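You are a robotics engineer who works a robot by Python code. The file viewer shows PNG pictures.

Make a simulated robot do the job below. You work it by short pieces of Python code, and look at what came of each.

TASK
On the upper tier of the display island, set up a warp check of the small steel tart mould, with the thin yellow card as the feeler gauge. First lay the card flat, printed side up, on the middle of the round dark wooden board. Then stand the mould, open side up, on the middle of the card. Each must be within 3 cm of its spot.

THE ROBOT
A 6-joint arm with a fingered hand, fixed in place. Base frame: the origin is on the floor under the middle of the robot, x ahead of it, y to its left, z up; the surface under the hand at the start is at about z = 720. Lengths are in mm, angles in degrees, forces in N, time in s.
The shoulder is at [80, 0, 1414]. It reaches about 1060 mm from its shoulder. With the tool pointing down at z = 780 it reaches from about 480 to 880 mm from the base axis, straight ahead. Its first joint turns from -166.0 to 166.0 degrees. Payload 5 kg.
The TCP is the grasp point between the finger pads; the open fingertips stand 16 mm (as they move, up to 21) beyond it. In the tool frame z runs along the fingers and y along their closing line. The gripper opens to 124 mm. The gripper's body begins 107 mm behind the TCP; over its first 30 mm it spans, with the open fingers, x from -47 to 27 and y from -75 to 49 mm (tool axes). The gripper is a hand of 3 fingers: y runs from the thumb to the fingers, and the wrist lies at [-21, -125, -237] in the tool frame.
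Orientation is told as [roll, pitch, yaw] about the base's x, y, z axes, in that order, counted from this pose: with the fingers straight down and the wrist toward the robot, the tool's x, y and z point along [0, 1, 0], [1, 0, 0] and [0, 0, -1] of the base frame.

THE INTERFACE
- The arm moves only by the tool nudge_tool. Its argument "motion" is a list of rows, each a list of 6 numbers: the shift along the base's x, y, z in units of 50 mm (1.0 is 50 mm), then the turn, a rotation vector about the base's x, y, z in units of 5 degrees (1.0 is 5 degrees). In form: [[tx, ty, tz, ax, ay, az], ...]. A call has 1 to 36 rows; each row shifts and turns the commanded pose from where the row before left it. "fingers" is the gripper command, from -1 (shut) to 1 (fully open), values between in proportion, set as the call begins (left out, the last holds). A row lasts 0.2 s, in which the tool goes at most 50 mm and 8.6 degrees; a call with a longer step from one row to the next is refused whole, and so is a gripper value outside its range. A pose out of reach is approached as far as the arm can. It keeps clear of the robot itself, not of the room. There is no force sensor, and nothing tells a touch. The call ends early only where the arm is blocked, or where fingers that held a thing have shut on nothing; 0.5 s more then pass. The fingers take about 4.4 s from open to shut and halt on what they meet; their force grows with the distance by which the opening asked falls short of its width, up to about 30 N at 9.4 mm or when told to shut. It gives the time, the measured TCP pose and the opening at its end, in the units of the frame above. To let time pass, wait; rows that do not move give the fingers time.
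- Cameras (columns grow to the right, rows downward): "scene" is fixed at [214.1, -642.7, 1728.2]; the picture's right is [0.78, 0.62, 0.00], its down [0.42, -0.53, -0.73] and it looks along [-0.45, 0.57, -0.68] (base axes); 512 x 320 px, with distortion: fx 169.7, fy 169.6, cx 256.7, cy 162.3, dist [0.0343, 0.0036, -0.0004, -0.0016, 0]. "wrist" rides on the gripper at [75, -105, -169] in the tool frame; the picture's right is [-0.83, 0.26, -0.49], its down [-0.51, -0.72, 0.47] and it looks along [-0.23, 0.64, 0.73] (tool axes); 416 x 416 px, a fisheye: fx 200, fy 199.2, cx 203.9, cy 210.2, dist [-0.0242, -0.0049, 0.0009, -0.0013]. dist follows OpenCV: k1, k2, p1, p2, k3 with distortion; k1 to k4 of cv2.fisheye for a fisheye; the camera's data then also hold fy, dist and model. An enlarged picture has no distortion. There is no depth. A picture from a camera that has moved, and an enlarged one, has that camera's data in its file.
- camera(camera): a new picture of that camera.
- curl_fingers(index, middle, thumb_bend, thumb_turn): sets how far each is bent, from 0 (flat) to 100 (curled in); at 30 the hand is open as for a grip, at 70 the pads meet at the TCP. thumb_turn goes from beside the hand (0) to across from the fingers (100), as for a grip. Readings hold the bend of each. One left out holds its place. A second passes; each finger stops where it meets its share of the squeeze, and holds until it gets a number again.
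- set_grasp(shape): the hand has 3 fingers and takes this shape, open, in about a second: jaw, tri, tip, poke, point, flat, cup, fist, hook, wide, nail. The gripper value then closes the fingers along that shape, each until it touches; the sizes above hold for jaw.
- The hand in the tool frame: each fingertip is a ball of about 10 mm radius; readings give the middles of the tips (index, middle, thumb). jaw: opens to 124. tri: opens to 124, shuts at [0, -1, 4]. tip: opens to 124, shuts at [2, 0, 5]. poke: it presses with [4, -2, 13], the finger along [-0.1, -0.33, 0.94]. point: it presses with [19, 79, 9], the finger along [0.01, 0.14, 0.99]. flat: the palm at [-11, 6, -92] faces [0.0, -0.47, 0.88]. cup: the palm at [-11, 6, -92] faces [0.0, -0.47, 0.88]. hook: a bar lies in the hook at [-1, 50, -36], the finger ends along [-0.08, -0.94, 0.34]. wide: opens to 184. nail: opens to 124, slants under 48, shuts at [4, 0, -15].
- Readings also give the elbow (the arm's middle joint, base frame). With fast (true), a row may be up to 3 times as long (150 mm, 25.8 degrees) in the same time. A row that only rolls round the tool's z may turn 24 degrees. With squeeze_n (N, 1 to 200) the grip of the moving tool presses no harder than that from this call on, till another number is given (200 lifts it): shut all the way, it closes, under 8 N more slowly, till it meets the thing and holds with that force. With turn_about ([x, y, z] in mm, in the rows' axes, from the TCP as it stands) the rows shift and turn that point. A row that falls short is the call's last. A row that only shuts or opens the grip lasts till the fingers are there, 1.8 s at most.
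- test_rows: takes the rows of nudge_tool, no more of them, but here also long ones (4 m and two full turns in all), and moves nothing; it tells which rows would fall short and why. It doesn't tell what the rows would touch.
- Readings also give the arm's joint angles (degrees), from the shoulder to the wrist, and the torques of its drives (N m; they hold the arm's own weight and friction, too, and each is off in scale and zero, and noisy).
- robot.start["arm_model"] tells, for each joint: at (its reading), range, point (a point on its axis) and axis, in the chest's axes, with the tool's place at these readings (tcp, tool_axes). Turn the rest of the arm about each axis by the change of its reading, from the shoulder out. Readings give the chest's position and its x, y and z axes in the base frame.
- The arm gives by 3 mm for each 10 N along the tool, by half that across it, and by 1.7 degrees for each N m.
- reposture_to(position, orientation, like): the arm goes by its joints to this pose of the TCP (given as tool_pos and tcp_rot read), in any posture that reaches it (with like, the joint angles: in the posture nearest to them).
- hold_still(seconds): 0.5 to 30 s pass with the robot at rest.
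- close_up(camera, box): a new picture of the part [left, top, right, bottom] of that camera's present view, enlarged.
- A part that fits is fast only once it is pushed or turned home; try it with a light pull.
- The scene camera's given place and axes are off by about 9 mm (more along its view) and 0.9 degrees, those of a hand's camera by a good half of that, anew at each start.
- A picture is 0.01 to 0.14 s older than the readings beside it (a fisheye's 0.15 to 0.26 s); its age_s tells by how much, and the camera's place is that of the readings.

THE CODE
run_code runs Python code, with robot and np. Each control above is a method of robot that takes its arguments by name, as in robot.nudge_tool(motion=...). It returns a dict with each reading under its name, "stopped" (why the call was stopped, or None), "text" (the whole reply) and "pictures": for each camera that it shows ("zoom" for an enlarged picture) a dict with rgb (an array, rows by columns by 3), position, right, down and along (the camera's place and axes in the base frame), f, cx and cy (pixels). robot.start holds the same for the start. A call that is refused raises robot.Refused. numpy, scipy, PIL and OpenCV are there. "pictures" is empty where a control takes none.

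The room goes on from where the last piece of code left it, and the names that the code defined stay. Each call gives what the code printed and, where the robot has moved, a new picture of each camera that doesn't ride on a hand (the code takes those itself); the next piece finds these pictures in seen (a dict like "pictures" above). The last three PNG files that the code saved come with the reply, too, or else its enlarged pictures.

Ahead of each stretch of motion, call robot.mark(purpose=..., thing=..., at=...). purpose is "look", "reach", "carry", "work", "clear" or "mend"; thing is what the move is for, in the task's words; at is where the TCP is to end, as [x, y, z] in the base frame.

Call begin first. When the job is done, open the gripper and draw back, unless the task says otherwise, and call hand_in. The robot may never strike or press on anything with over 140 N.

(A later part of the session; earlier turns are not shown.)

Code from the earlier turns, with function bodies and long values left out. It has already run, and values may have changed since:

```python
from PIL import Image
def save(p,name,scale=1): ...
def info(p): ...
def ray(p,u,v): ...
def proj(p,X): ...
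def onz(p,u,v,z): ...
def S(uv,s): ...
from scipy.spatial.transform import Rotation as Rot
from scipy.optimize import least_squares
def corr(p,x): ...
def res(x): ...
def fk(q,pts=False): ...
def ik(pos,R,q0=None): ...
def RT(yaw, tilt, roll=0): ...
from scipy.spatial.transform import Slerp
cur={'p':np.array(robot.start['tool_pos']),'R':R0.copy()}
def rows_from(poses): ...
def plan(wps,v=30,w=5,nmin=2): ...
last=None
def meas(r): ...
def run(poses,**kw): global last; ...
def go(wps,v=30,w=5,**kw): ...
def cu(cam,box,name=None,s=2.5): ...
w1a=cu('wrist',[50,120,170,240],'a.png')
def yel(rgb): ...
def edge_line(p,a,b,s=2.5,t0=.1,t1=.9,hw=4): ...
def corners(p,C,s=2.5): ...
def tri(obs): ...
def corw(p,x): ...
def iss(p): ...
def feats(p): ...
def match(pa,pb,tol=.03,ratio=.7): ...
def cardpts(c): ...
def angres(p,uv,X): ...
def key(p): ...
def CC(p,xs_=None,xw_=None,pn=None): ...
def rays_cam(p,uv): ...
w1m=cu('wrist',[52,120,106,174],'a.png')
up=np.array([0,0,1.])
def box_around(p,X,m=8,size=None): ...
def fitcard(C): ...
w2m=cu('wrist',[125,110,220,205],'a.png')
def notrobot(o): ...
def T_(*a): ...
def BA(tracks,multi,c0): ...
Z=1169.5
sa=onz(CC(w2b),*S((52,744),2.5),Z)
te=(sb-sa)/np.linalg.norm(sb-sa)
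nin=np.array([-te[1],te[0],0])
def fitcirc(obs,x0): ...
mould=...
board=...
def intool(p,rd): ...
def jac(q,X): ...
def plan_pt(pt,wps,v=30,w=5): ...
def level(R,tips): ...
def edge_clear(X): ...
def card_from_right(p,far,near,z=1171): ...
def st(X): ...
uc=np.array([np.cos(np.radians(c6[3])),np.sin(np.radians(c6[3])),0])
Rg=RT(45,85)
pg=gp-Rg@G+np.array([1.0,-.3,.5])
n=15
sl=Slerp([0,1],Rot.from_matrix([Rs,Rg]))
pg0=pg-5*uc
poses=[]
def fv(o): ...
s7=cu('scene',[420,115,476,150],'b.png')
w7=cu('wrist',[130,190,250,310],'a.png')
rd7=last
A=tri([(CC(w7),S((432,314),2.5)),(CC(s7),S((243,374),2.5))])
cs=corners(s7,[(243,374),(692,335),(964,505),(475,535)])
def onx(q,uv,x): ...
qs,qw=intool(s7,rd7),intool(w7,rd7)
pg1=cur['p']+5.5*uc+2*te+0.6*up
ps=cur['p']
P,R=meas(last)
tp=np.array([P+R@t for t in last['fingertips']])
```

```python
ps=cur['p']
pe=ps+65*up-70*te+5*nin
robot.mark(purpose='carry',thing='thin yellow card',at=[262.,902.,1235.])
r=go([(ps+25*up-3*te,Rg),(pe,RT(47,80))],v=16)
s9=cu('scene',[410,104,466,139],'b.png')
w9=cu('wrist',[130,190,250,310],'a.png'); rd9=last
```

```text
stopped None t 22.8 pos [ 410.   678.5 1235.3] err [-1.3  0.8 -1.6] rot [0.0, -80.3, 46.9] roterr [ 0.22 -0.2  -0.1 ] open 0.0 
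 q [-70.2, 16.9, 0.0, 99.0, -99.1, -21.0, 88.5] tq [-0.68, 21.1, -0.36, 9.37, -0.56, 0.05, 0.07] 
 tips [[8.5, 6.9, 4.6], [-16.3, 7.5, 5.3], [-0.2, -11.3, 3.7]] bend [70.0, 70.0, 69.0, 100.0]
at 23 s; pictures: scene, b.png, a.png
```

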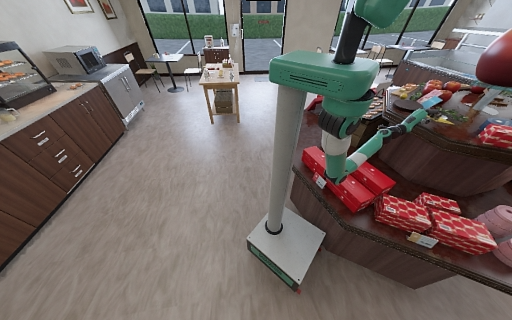

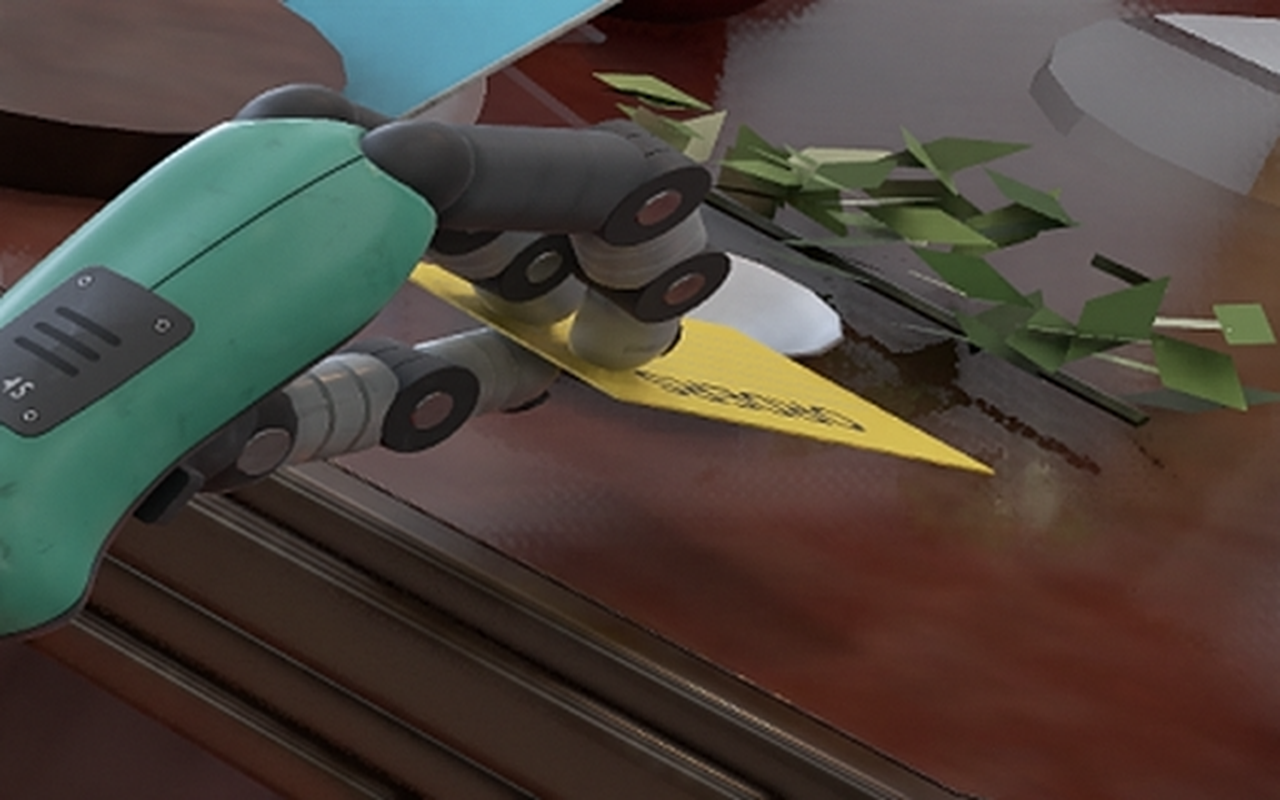

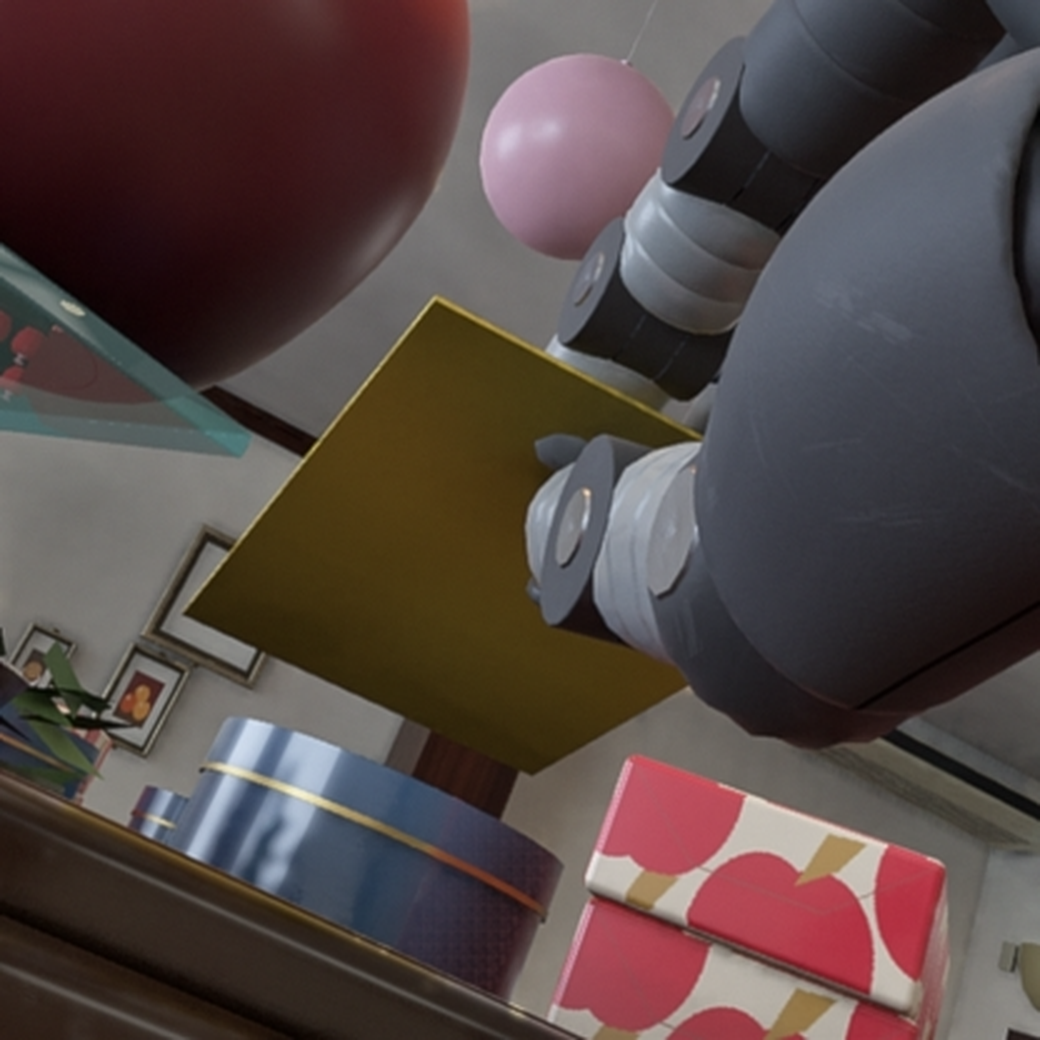

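```python
CL=np.array([[-64.4,38.4,0],[64.4,38.4,0],[64.4,-38.4,0],[-64.4,-38.4,0]])
def fit6(obs,x0):
    def f(x):
        C=x[:3]+Rot.from_euler('xyz',x[3:],degrees=True).apply(CL)
        return np.concatenate([proj(CC(p),C[i])-S(u,2.5) for p,i,u in obs])
    s=least_squares(f,x0); return s.x,s.fun,s.x[:3]+Rot.from_euler('xyz',s.x[3:],degrees=True).apply(CL)
x,f,C=fit6([(w9,0,(435,298)),(w9,1,(183,613)),(w9,2,(532,775)),(s9,2,(996,473)),(s9,3,(617,399)),(s9,1,(731,326))],[450,715,1220,0,20,46])
print(x,f,st(C)); P,R=meas(rd9); Ct=(C-P)@R; print(Ct,Ct.mean(0))
qs,qw=intool(s9,rd9),intool(w9,rd9)
print('IP',onx(qs,(432,409),-10),onx(qw,(573,527),12),'MP',onx(qs,(264,451),-10),onx(qw,(672,532),15),'idx DIP',onx(qw,(590,277),18.5),'mid DIP',onx(qs,(683,288),-27),'PIP',onx(qs,(657,207),-27),'nail',onx(qs,(549,392),-5),onx(qs,(505,411),-5))
```

```text
[ 446.21  710.6  1223.77   -1.42   12.34   44.65] [ 0.9  -0.41 -2.26  0.44  0.77  0.86  1.23 -1.02 -1.23  0.15  0.63 -0.17] [[ -44.64 -163.13   67.1 ]
 [  78.77 -138.6    39.58]
 [  64.21  -63.22   41.45]
 [ -59.21  -87.74   68.96]]
[[ 36.33  -0.97 -13.41]
 [ 31.39  -6.91 115.16]
 [-45.34  -5.51 112.28]
 [-40.4    0.42 -16.29]] [-4.51 -3.24 49.44]
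IP [-10.   -20.3  -19.72] [ 12.   -23.91 -21.14] MP [-10.   -35.92 -58.97] [ 15.   -37.56 -55.54] idx DIP [ 18.5   13.92 -13.28] mid DIP [-27.    24.37  -5.08] PIP [-27.    43.15 -34.26] nail [ -5.   -14.82  18.89] [ -5.   -21.06  10.82]
at 23 s; pictures: none, as the robot has not moved
```

```python
ZB=board[2]; Bc=np.r_[board[:2],ZB]
Rl=level(RT(57,72),[Ct[1],Ct[2]])
ub=Rl@(Ct[1]+Ct[2]-Ct[0]-Ct[3]); ub[2]=0; ub/=np.linalg.norm(ub); print(ub)
FE=(Ct[1]+Ct[2])/2
pl=Bc+62*ub+0.6*up-Rl@FE+np.array([1.3,-.5,1.2]); print(pl)
ps=cur['p']
poses=plan([((ps+pl)/2+20*up-12*nin,RT(52,76)),(pl+20*up+10*te-8*nin,Rl),(pl+8*up,Rl)],v=26)
poses.append(poses[-1])
print([st(p+R@Ct[2]).round().tolist() for p,R in poses])
t=robot.test_rows(motion=rows_from(poses)); print(t['text'])
robot.mark(purpose='carry',thing='thin yellow card',at=[float(x) for x in pl])
r=run(poses); rd10=last
s10=cu('scene',[386,86,442,121],'b.png')
w10=cu('wrist',[120,190,260,330],'a.png')
P,R=meas(last)
print([(proj(CC(w10),P+R@c)*2.5+.75,proj(CC(s10),P+R@c)*2.5+.75) for c in Ct])
```

```text
[0.57 0.82 0.  ]
[ 265.18  909.14 1231.54]
[[67.0, -71.0, 44.0], [72.0, -90.0, 46.0], [80.0, -116.0, 49.0], [89.0, -141.0, 52.0], [98.0, -166.0, 53.0], [108.0, -191.0, 52.0], [118.0, -216.0, 51.0], [130.0, -242.0, 49.0], [141.0, -268.0, 47.0], [154.0, -293.0, 45.0], [166.0, -315.0, 42.0], [175.0, -328.0, 36.0], [179.0, -332.0, 29.0], [179.0, -332.0, 29.0]]
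every row is in reach
fingertips at the last pose, as now bent (base frame): [[261.0, 919.0, 1244.0], [282.0, 906.0, 1244.0], [264.0, 909.0, 1227.0]]
stopped None t 25.8 pos [ 262.   908.7 1239.3] err [-3.2 -0.4 -0.2] rot [5.5, -72.1, 51.9] roterr [ 0.13 -0.04  0.13] open 0.0 
 q [-85.3, 43.1, 0.0, 61.8, -102.9, -27.8, 96.2] tq [-0.18, 30.73, -0.41, 10.13, -0.74, -0.12, 0.04] 
 tips [[8.8, 7.0, 4.4], [-16.3, 7.5, 5.3], [-0.2, -11.3, 3.7]] bend [70.0, 70.0, 69.0, 100.0]
[(array([471.95, 246.6 ]), array([366.57, 221.37])), (array([263.46, 498.49]), array([582.18, 315.53])), (array([549.21, 628.5 ]), array([802.57, 415.73])), (array([868.41, 454.5 ]), array([587.46, 321.98]))]
at 26 s; pictures: scene, b.png, a.png
```

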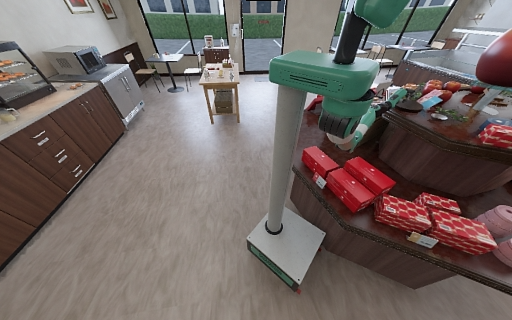

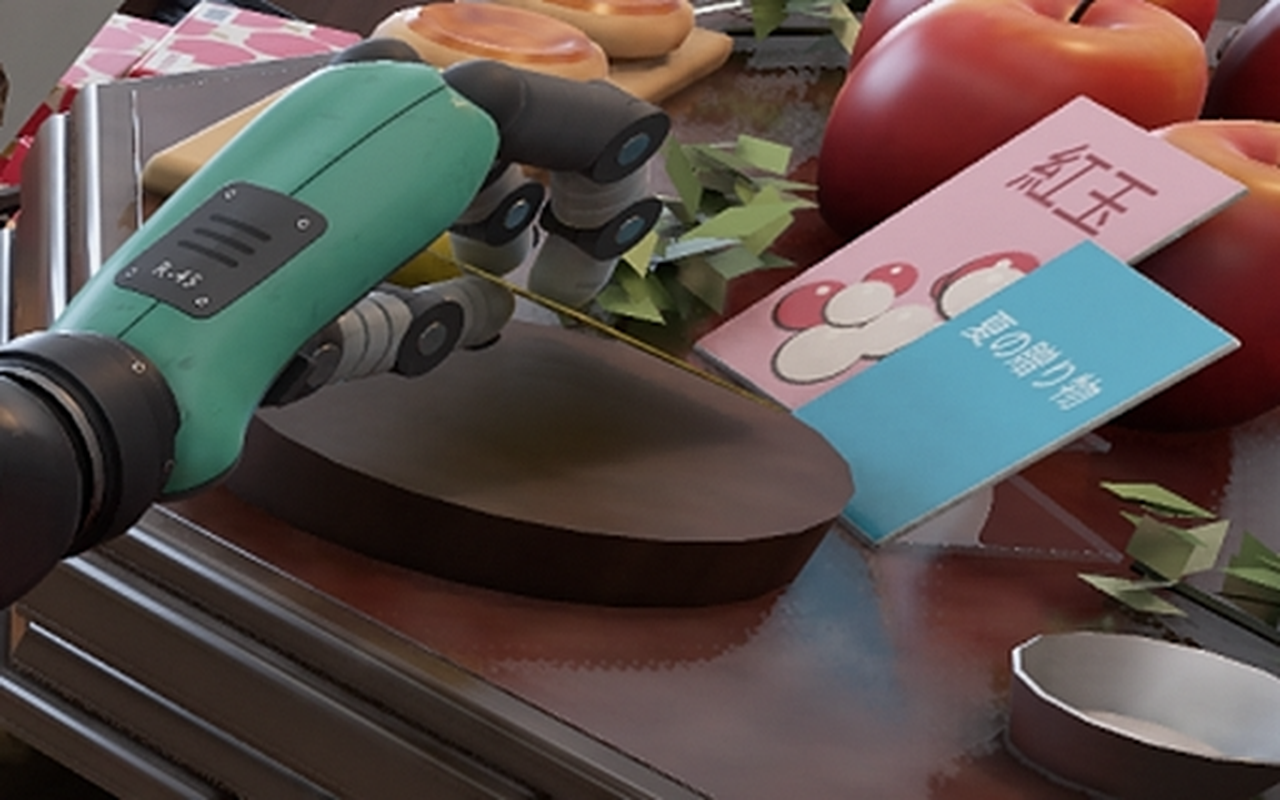

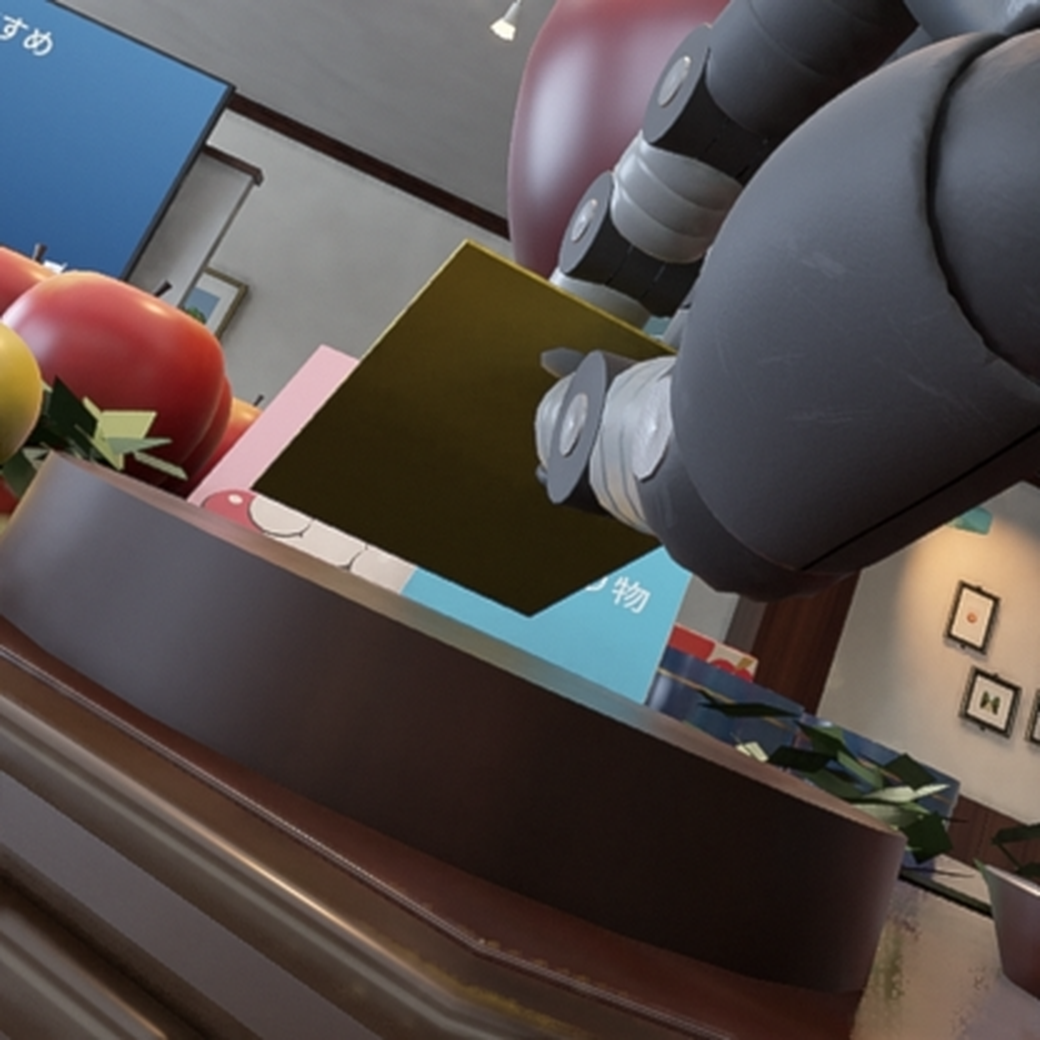

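```python
from PIL import ImageDraw
def overlay(p,curves,name,s=2.5):
    im=Image.fromarray(p['rgb']); im=im.resize((int(im.width*s),int(im.height*s)),Image.LANCZOS); d=ImageDraw.Draw(im); q=CC(p)
    for cv,col in curves:
        for X in cv:
            u=(proj(q,X)+.5)*s-.5; d.ellipse([u[0]-2,u[1]-2,u[0]+2,u[1]+2],fill=col)
    im.save(name)
def circ(c,r,n=48): return [np.array(c[:3])+r*np.array([np.cos(a),np.sin(a),0]) for a in np.linspace(0,2*np.pi,n,endpoint=False)]
x,f,C=fit6([(w10,0,(465,241)),(w10,1,(251,488)),(w10,2,(532,617)),(s10,2,(795,412))],[295,950,1220,0,20,55]); print(x,f,C-Bc)
overlay(w10,[(circ(Bc,board[3]),'lime'),(circ([*Bc[:2],Z],board[3]),'red'),([np.r_[c[:2],ZB] for c in C],'white')],'a.png')
# leaves near the mould
for a,b in [((622,627),(860,468)),((408,455),(575,307)),((412,441),(590,290)),((629,546),(832,388)),((704,597),(928,428)),((553,528),(775,369)),((705,654),(945,476))]:
    X=tri([(CC(w2m),S(a,2.5)),(CC(w1m),S(b,2.5))]); d=X-mould[:3]; print(X,'r',np.hypot(*d[:2]).round(),'dir',np.degrees(np.arctan2(d[1],d[0])).round())
for a,b in [((835,738),(667,323)),((867,765),(710,322)),((760,645),(608,274))]:
    X=tri([(CC(w2m),S(a,2.5)),(CC(w1a),S(b,2.5))]); d=X-mould[:3]; print(X,'r',np.hypot(*d[:2]).round(),'dir',np.degrees(np.arctan2(d[1],d[0])).round())
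```

```text
[ 288.7   947.6  1221.24    0.62   20.21   56.69] [ 0.02  0.01 -0.58 -0.29  0.5   1.27  0.2  -1.28] [[-67.8  -26.35  55.28]
 [ -1.42  74.66  10.78]
 [ 62.6   32.24  10.01]
 [ -3.78 -68.77  54.5 ]]
[ 511.66  888.07 1180.54] r 65.0 dir 36.0
[ 480.53  929.92 1177.95] r 83.0 dir 75.0
[ 486.3   941.75 1174.44] r 96.0 dir 74.0
[ 507.22  892.68 1193.9 ] r 64.0 dir 42.0
[ 520.44  884.04 1193.69] r 70.0 dir 29.0
[ 508.79  919.74 1177.91] r 86.0 dir 55.0
[ 522.96  879.01 1186.3 ] r 70.0 dir 25.0
[ 541.86  857.31 1189.49] r 83.0 dir 5.0
[ 570.18  877.05 1174.18] r 114.0 dir 14.0
[ 529.87  875.27 1193.02] r 75.0 dir 20.0
at 26 s; pictures: a.png
```

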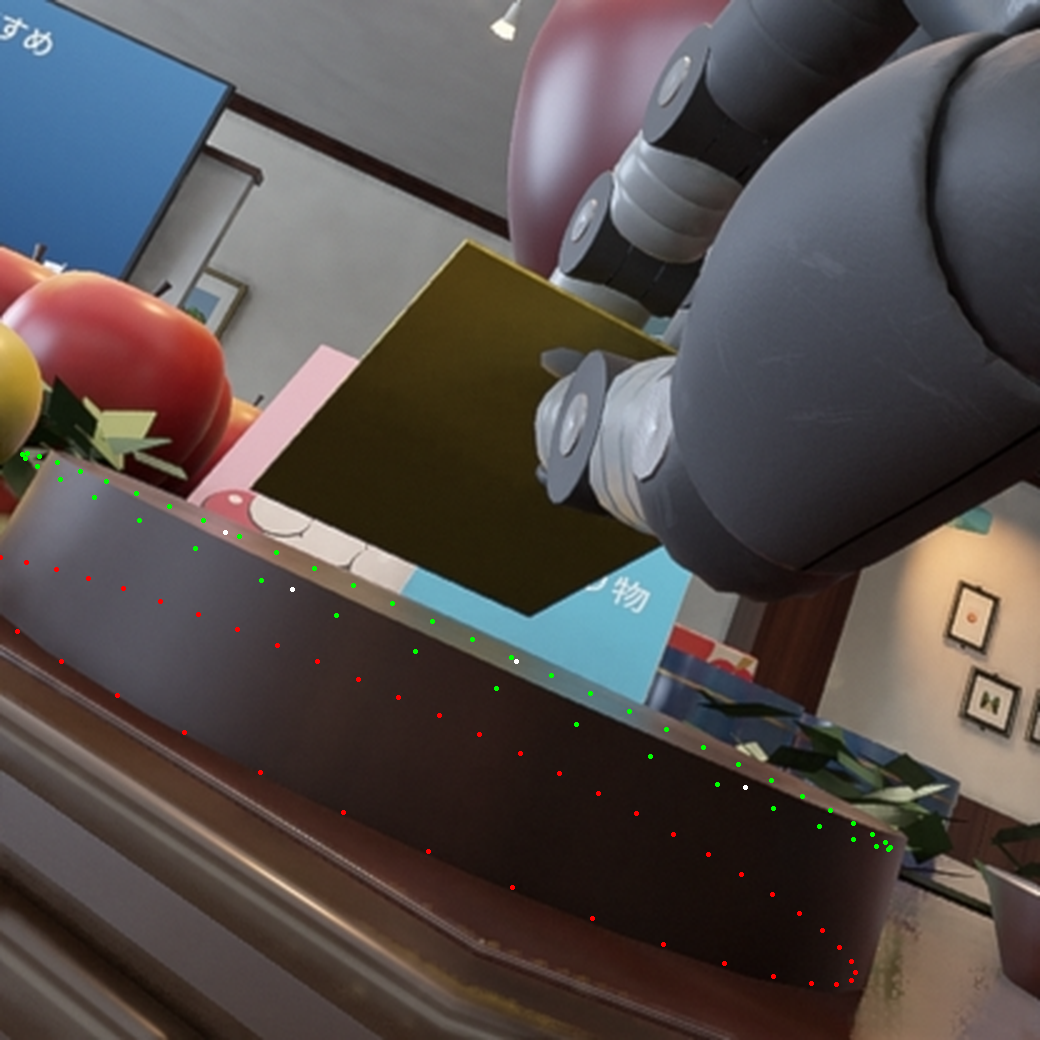

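```python
ZB=1190.5; Bc=np.array([293,941.5,ZB])
ps=cur['p']; pe=ps+np.array([5.0,-4.3,-8.0])
robot.mark(purpose='carry',thing='thin yellow card',at=[float(x) for x in pe])
r=run([(ps+np.array([3.5,-3,-2.5]),Rl),(pe+2.5*up,Rl),(pe,Rl),(pe,Rl)])
w11=cu('wrist',[120,190,260,330],'a.png')
robot.mark(purpose='clear',thing='thin yellow card',at=[float(x) for x in pe])
r=robot.curl_fingers(index=30,middle=30); last=r; print(r['text']); rd12=r
w12=cu('wrist',[120,190,260,330],'b.png')
s12=cu('scene',[386,86,442,121],'c.png')
```

```text
stopped None t 26.8 pos [ 269.   903.6 1231.8] err [-1.2 -1.2  0.3] rot [5.5, -72.2, 51.9] roterr [ 0.2  -0.1   0.13] open 0.0 
 q [-84.7, 42.2, 0.0, 62.1, -104.2, -27.3, 97.7] tq [-0.7, 31.32, -0.58, 10.26, -0.67, -0.26, 0.01] 
 tips [[8.8, 7.0, 4.4], [-16.3, 7.5, 5.3], [-0.2, -11.3, 3.7]] bend [70.0, 70.0, 69.0, 100.0]
t: 28.0
tool_pos: [268.9, 903.7, 1232.0]
tcp_rot: [5.5, -72.1, 51.9]
opening: 24.1
shape: fingers
bend: [55.0, 59.0, 69.0, 100.0]
fingertips: [[7.9, 26.6, 8.3], [-14.4, 23.9, 9.8], [-0.2, -11.3, 3.7]]
joint angles: [-84.7, 42.2, 0.0, 62.1, -104.0, -27.4, 97.6]
joint torques: [-0.72, 30.99, -0.41, 10.12, -0.79, -0.23, 0.08]
elbow: [107.2, 307.6, 1131.9]
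chest position: [-0.7, 0.0, 1413.7]
chest axes: [[1.0, 0.0, 0.0], [0.0, 1.0, -0.0001], [0.0, 0.0001, 1.0]]
at 28 s; pictures: scene, a.png, b.png, c.png
```

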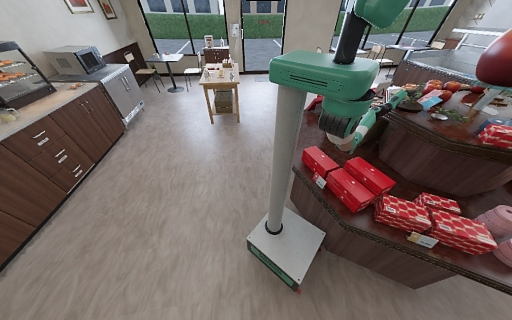

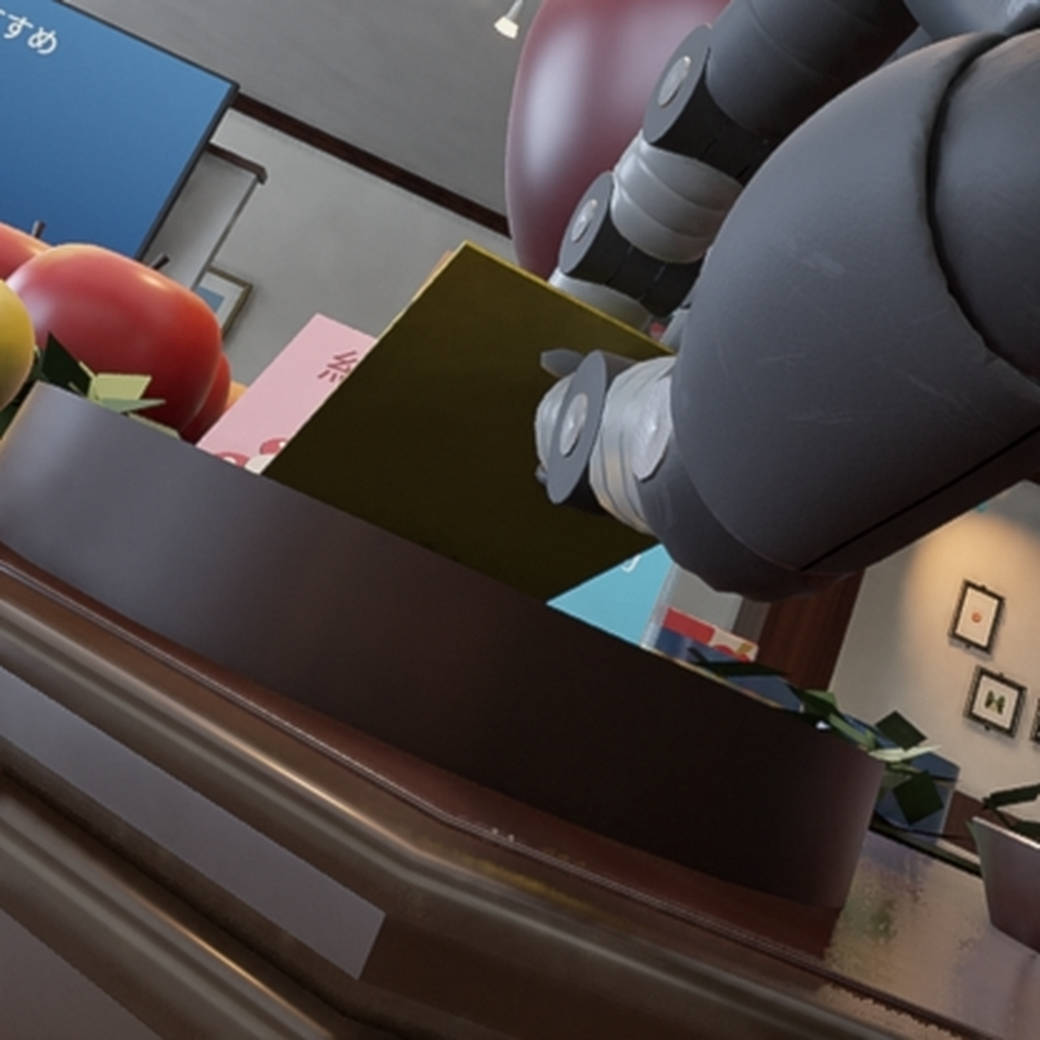

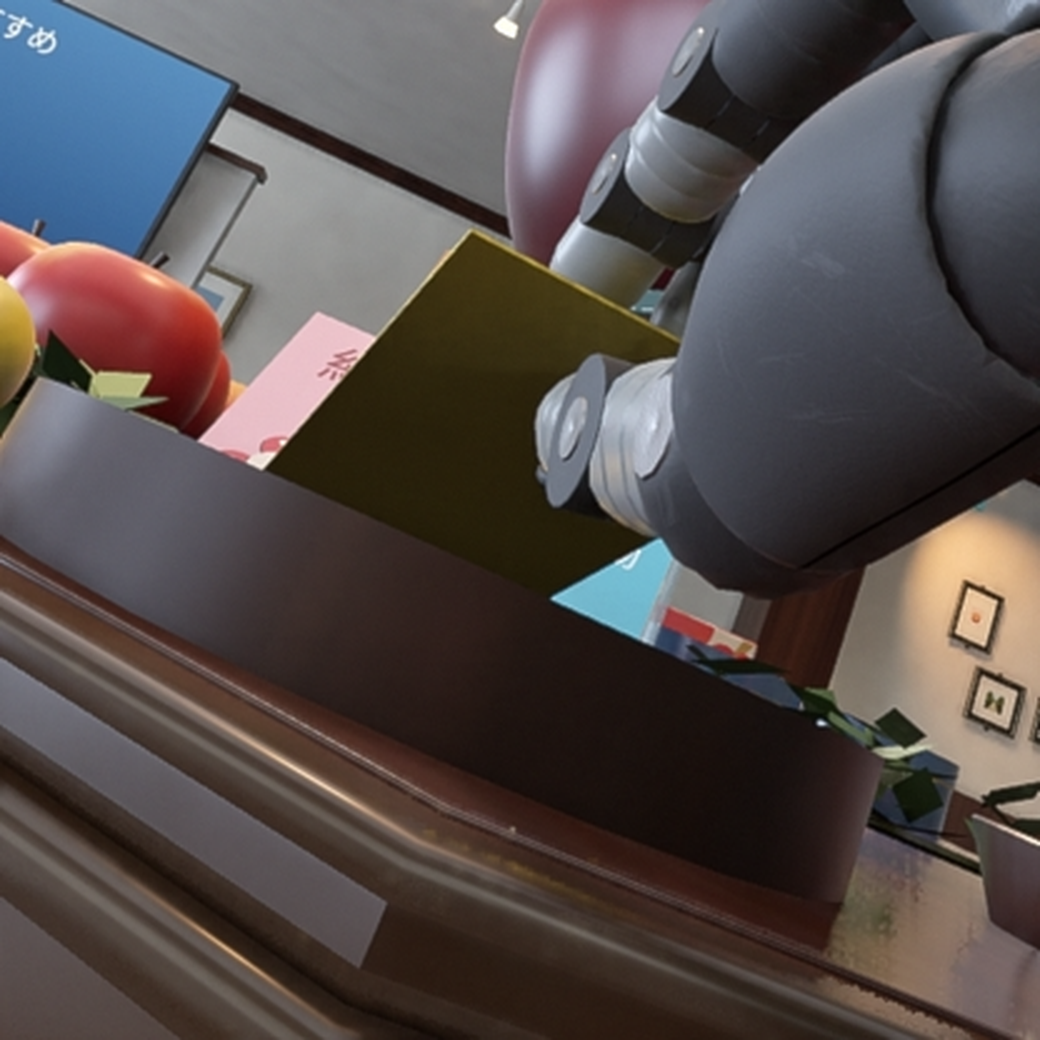

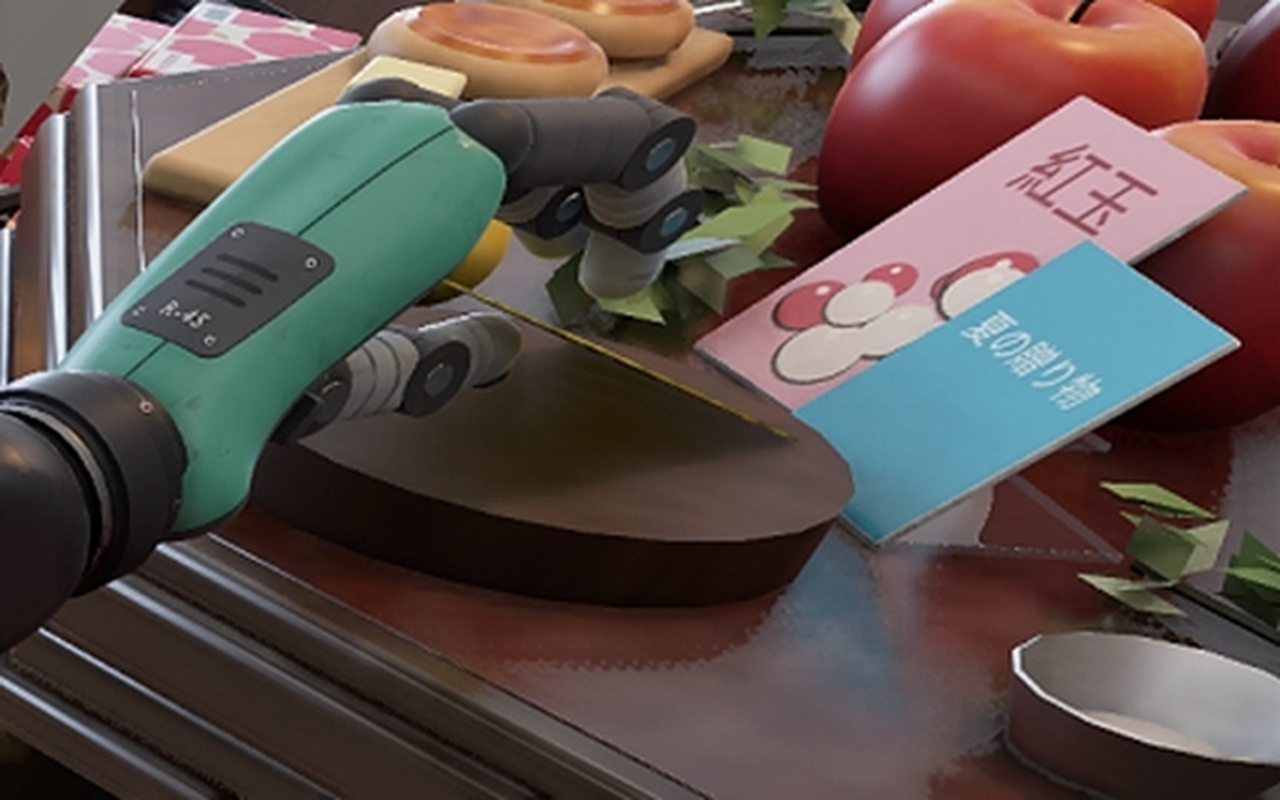

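```python
TT=np.array(rd12['fingertips'][2]); P,R=meas(rd12); tm=P+R@TT; print('thumb a,h',(tm-Bc)@ub,tm[2]-ZB)
t0=cur['p']+cur['R']@TT
t1=t0-18*ub-(tm[2]-ZB-20)*up
Rr=RT(55,12); sl=Slerp([0,1],Rot.from_matrix([Rl,Rr]))
def relpose(e):
    Rm=sl(e).as_matrix(); t=t0+(t1-t0)*e; t[2]=t0[2]+(t1[2]-t0[2])*e**1.5
    return (t-Rm@TT,Rm)
print(robot.test_rows(motion=rows_from([relpose(e) for e in np.linspace(.1,1,10)]))['text'])
robot.mark(purpose='clear',thing='thin yellow card',at=[float(x) for x in relpose(1)[0]])
r=run([relpose(e) for e in (.03,.09,.16,.24,.32,.40,.47,.5)])
w13=cu('wrist',[120,190,260,330],'b.png')
s13=cu('scene',[386,86,442,121],'c.png')
```

```text
thumb a,h -44.73705747894505 29.60910751796382
every row is in reach
fingertips at the last pose, as now bent (base frame): [[274.0, 927.0, 1212.0], [291.0, 911.0, 1212.0], [259.0, 891.0, 1210.0]]
stopped None t 30.1 pos [ 265.9  903.1 1223.6] err [-2.4  0.6 -3. ] rot [1.7, -42.1, 54.9] roterr [0.17 0.08 0.26] open 63.1 
 q [-84.5, 49.7, 0.0, 69.0, -38.7, -48.1, 35.2] tq [-0.86, 32.29, -0.18, 9.85, -0.82, 1.99, 0.14] 
 tips [[7.3, 66.4, 5.0], [-15.3, 55.8, 8.8], [-0.2, -11.3, 3.7]] bend [33.0, 39.0, 70.0, 100.0]
at 30 s; pictures: scene, b.png, c.png
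```

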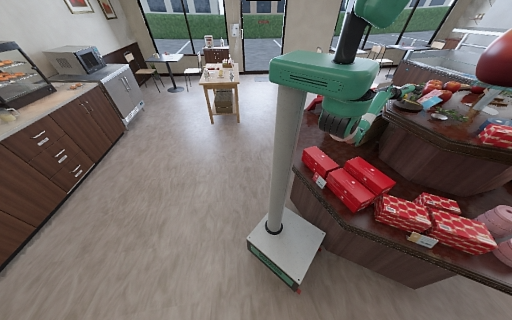

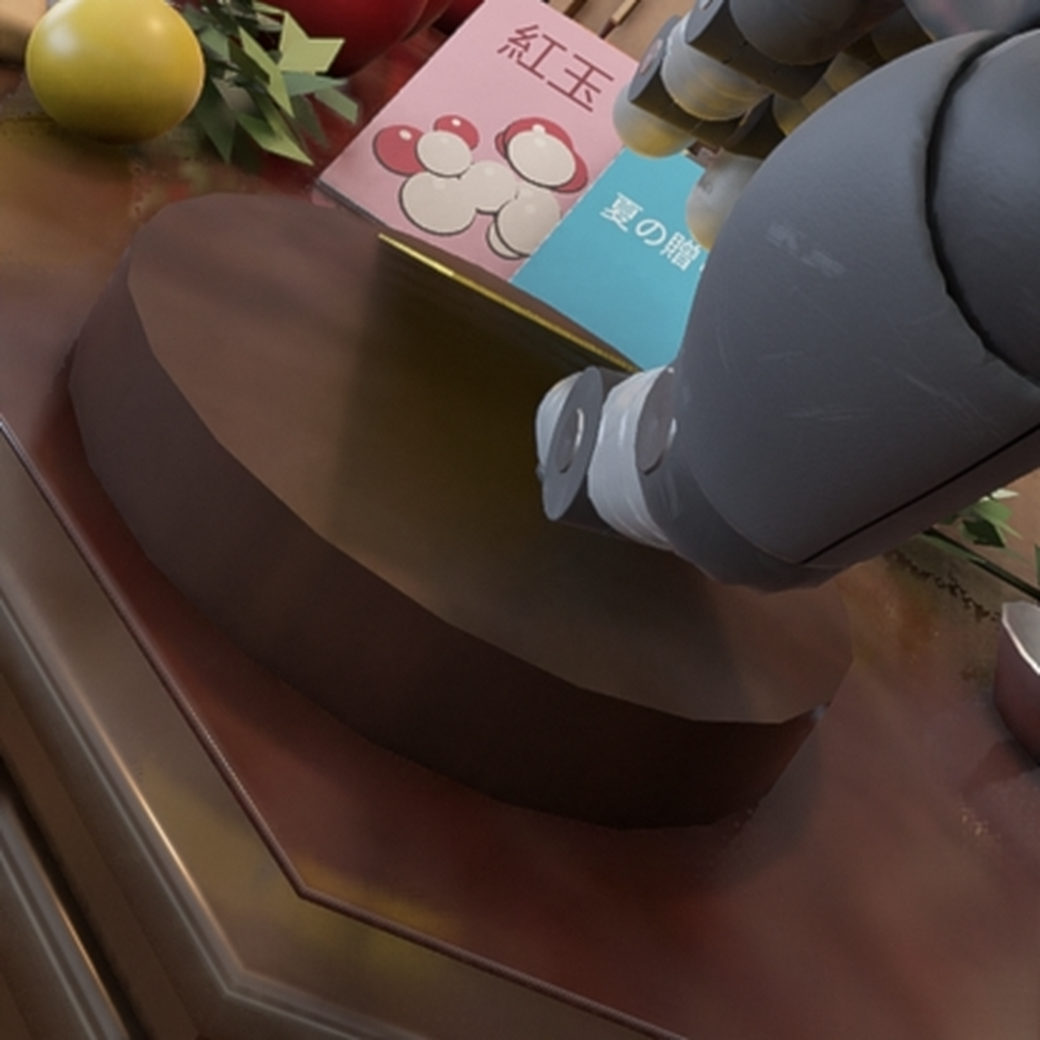

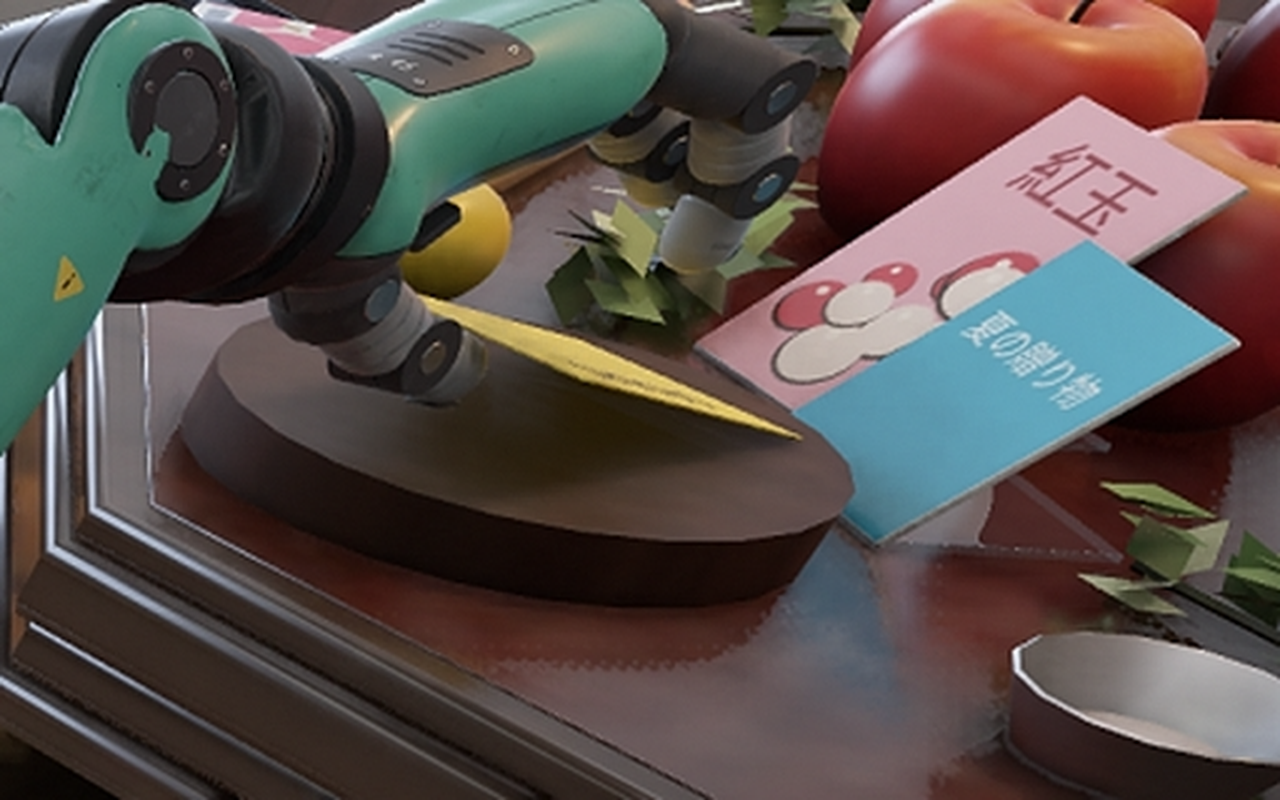

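```python
t1=t1+2.5*up
t0s=t0.copy()
r=run([relpose(e) for e in (.54,.62,.71,.80,.89,.96,1.0)])
P,R=meas(last); tm=P+R@np.array(last['fingertips'][2]); print('thumb a,h',(tm-Bc)@ub,tm[2]-ZB)
w14=cu('wrist',[110,160,260,310],'a.png')
r=robot.curl_fingers(thumb_bend=50); last=r; print(r['text'])
w15=cu('wrist',[110,160,260,310],'b.png')
s15=cu('scene',[386,86,442,121],'c.png')
```

```text
stopped None t 32.0 pos [ 263.9  898.  1217.2] err [-1.7 -0.7 -1.3] rot [-0.3, -12.0, 55.1] roterr [-0.17 -0.24  0.04] open 67.7 
 q [-82.1, 69.7, 0.0, 45.0, -21.5, -70.5, 25.9] tq [-0.6, 35.62, -0.52, 9.48, -0.51, 1.73, -0.01] 
 tips [[7.5, 71.5, 3.8], [-15.4, 72.3, 5.2], [-0.2, -11.3, 3.7]] bend [30.0, 30.0, 70.0, 100.0]
thumb a,h -62.61357148708749 20.732525690495777
t: 33.2
tool_pos: [264.0, 898.1, 1217.1]
tcp_rot: [-0.2, -12.1, 55.1]
opening: 82.1
shape: fingers
bend: [30.0, 30.0, 48.0, 100.0]
fingertips: [[7.5, 71.5, 3.8], [-15.4, 72.3, 5.2], [-1.3, -24.7, 3.0]]
joint angles: [-82.1, 69.6, 0.0, 45.2, -21.5, -70.5, 25.9]
joint torques: [-0.59, 36.44, -0.27, 9.37, -0.57, 1.72, 0.02]
elbow: [133.8, 399.7, 1303.2]
chest position: [-0.7, 0.0, 1413.7]
chest axes: [[1.0, 0.0, 0.0], [0.0, 1.0, -0.0001], [0.0, 0.0001, 1.0]]
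at 33 s; pictures: scene, a.png, b.png, c.png
```

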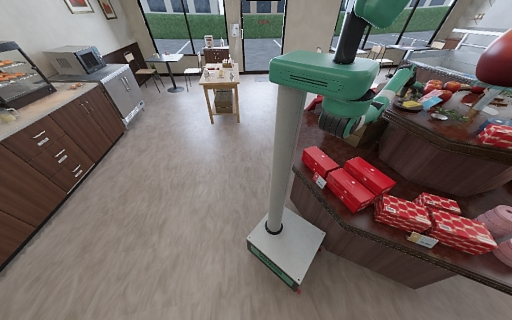

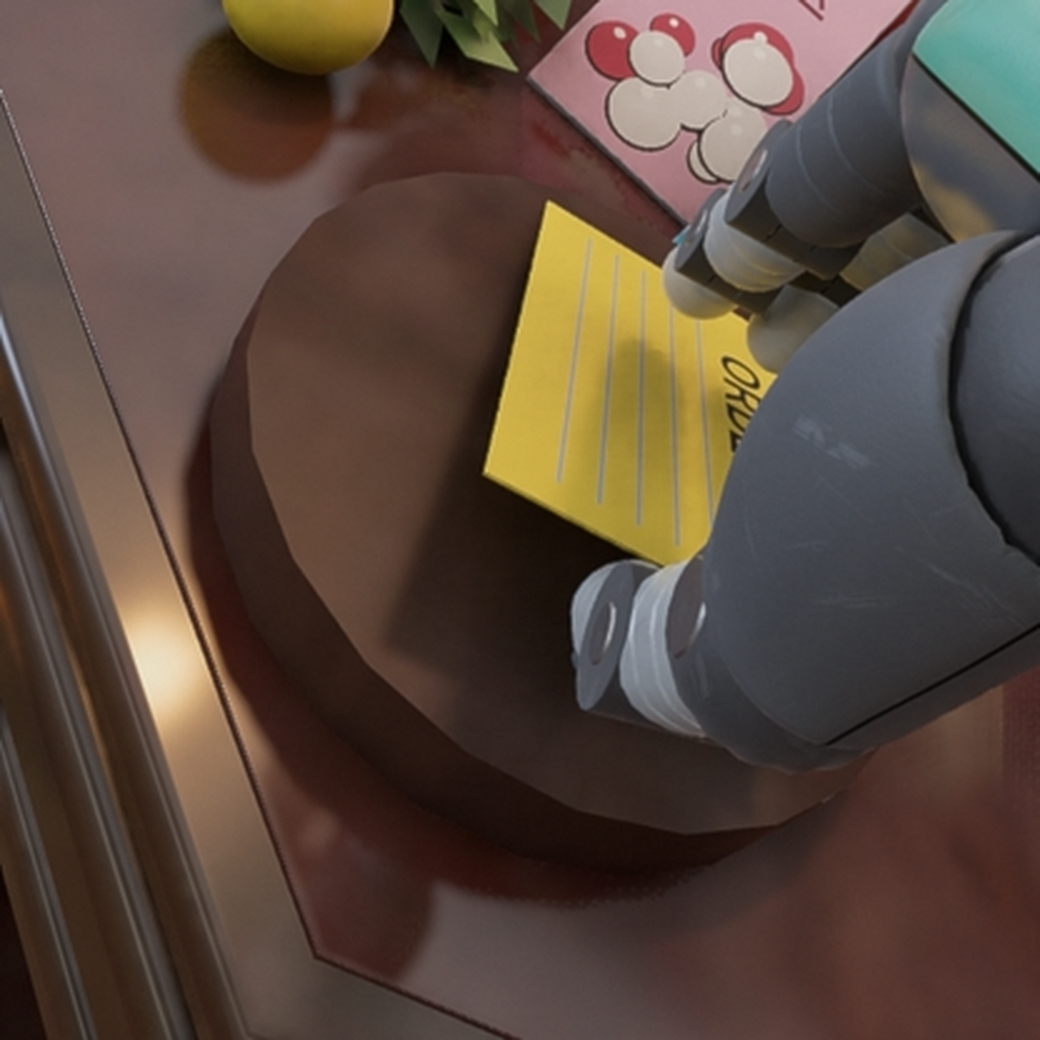

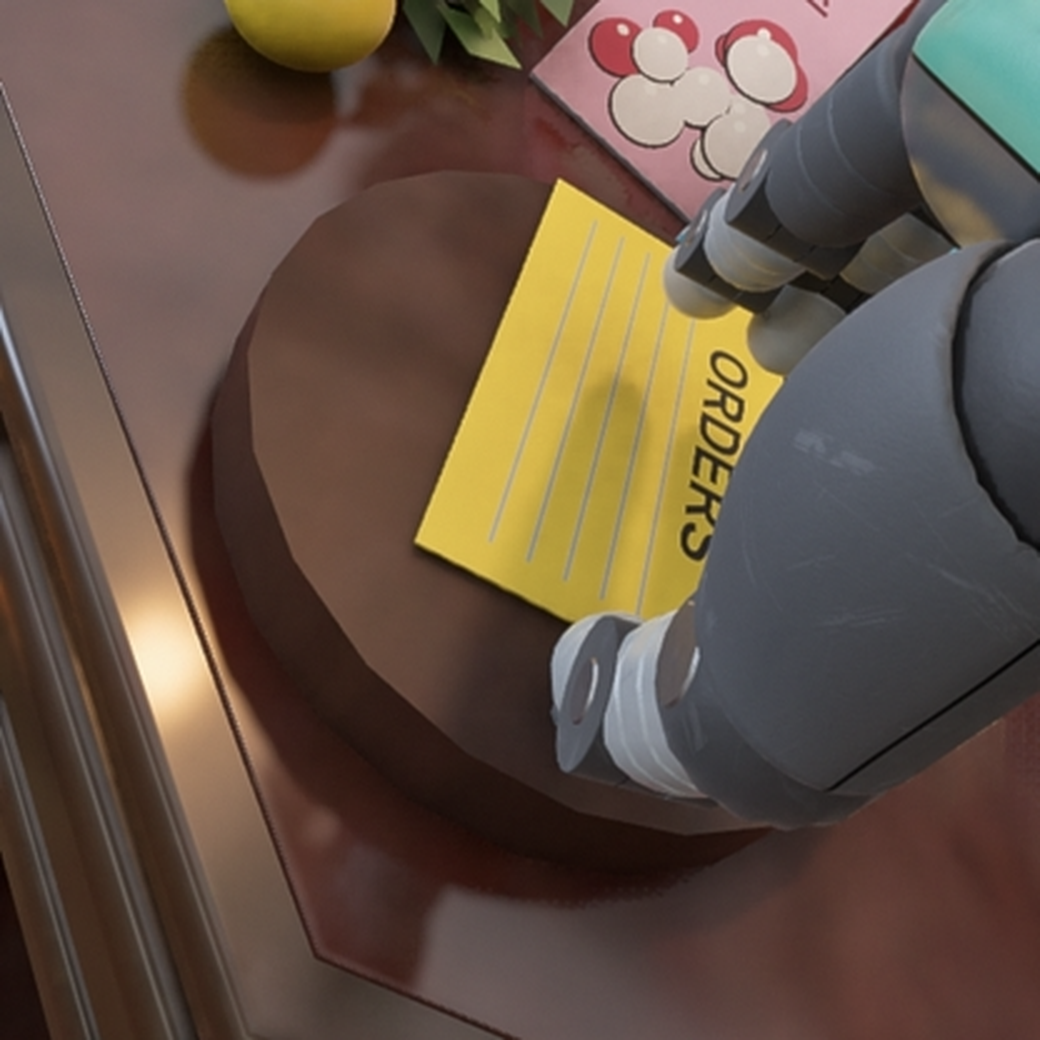

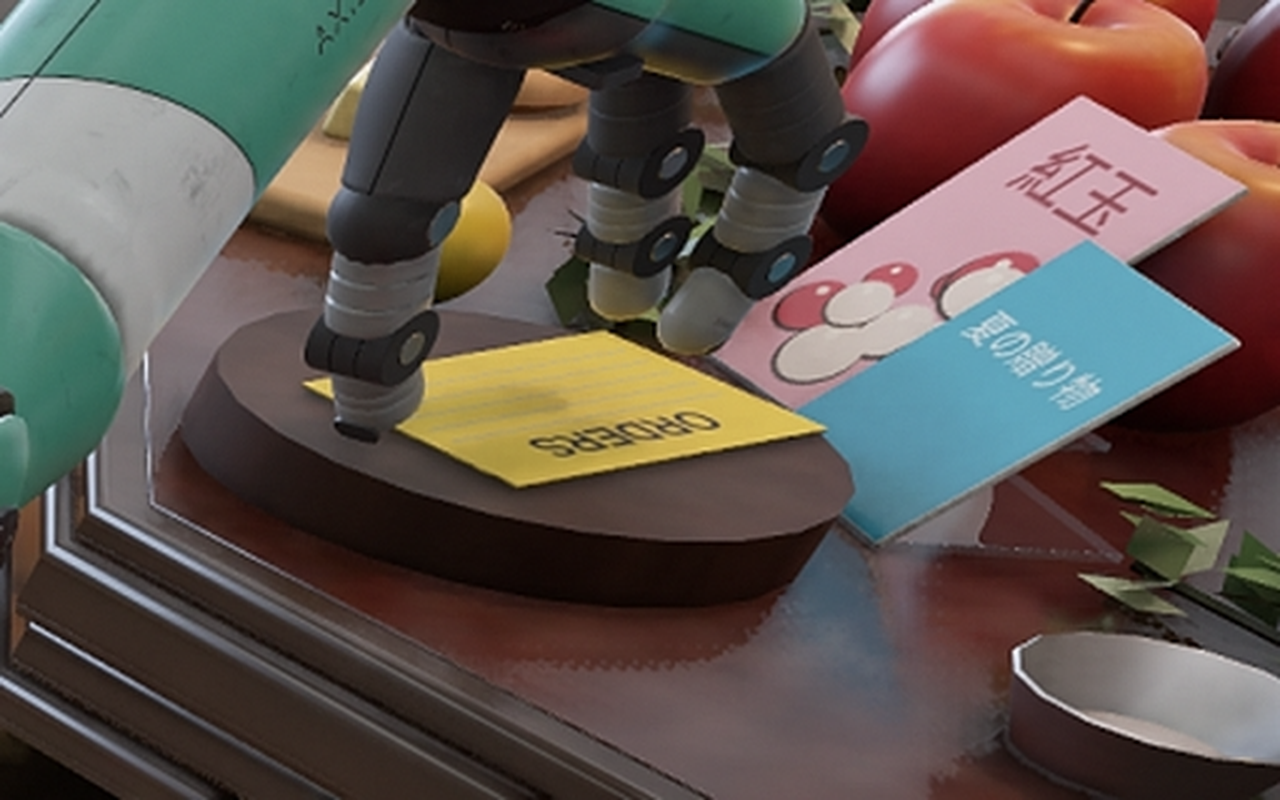

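```python
rd15=last
board,f=fitcirc([(s15,[(215,352),(240,325),(290,311),(218,388),(250,420),(330,466),(430,503),(530,527),(640,541),(750,542),(820,524),(853,497),(847,462),(818,430)]),
 (w15,[(249,347),(272,270),(318,217),(375,186),(440,171),(505,174),(255,452),(293,562),(367,665),(467,752),(580,811),(692,835)])],[293,941,1190,86]); print(board,f)
x,f,C=fit6([(w15,0,(415,542)),(w15,1,(557,179)),(s15,0,(302,383)),(s15,1,(606,331)),(s15,2,(828,429)),(s15,3,(516,487))],[300,950,1191,0,0,55]); print(x,f)
for z in (1190,1191.5,1193):
    C=np.array([onz(CC(s15),*S(k,2.5),z) for k in [(302,383),(606,331),(828,429),(516,487)]]); print(fitcard(C))
    A,B=[onz(CC(w15),*S(k,2.5),z) for k in [(415,542),(557,179)]]; u=(B-A)/np.linalg.norm(B-A); print((A+B)/2+38.4*np.array([u[1],-u[0],0]),np.linalg.norm(B-A))
print(onz(CC(w15),*S((316,956),2.5),Z),sa)
```

```text
[ 291.99  941.71 1189.65   84.63] [-3.18 -2.45 -1.1  -3.99 -2.86 -2.06 -1.57 -0.86  0.15  0.32  1.46  0.45 -0.47 -1.21  1.72  0.56  0.5   0.3  -0.76 -0.9   2.07  0.7   1.03  1.16  0.66 -0.5 ]
[ 298.52  950.09 1193.23    0.9     0.48   56.87] [-1.96  1.24 -0.67 -0.27  0.77 -1.49  0.52 -0.64  0.94  1.42  1.21  0.04]
[ 298.58  958.31 1190.     56.81  128.75   76.42]
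[ 302.36  953.51 1190.  ] 129.44754677866501
[ 298.33  953.92 1191.5    56.81  128.4    76.21]
[ 301.15  952.22 1191.5 ] 128.33688626357707
[ 298.09  949.54 1193.     56.81  128.05   76.  ]
[ 299.95  950.94 1193.  ] 127.22622574848917
[ 211.66  859.38 1169.5 ] [ 213.26  856.57 1169.5 ]
at 33 s; pictures: none, as the robot has not moved
```

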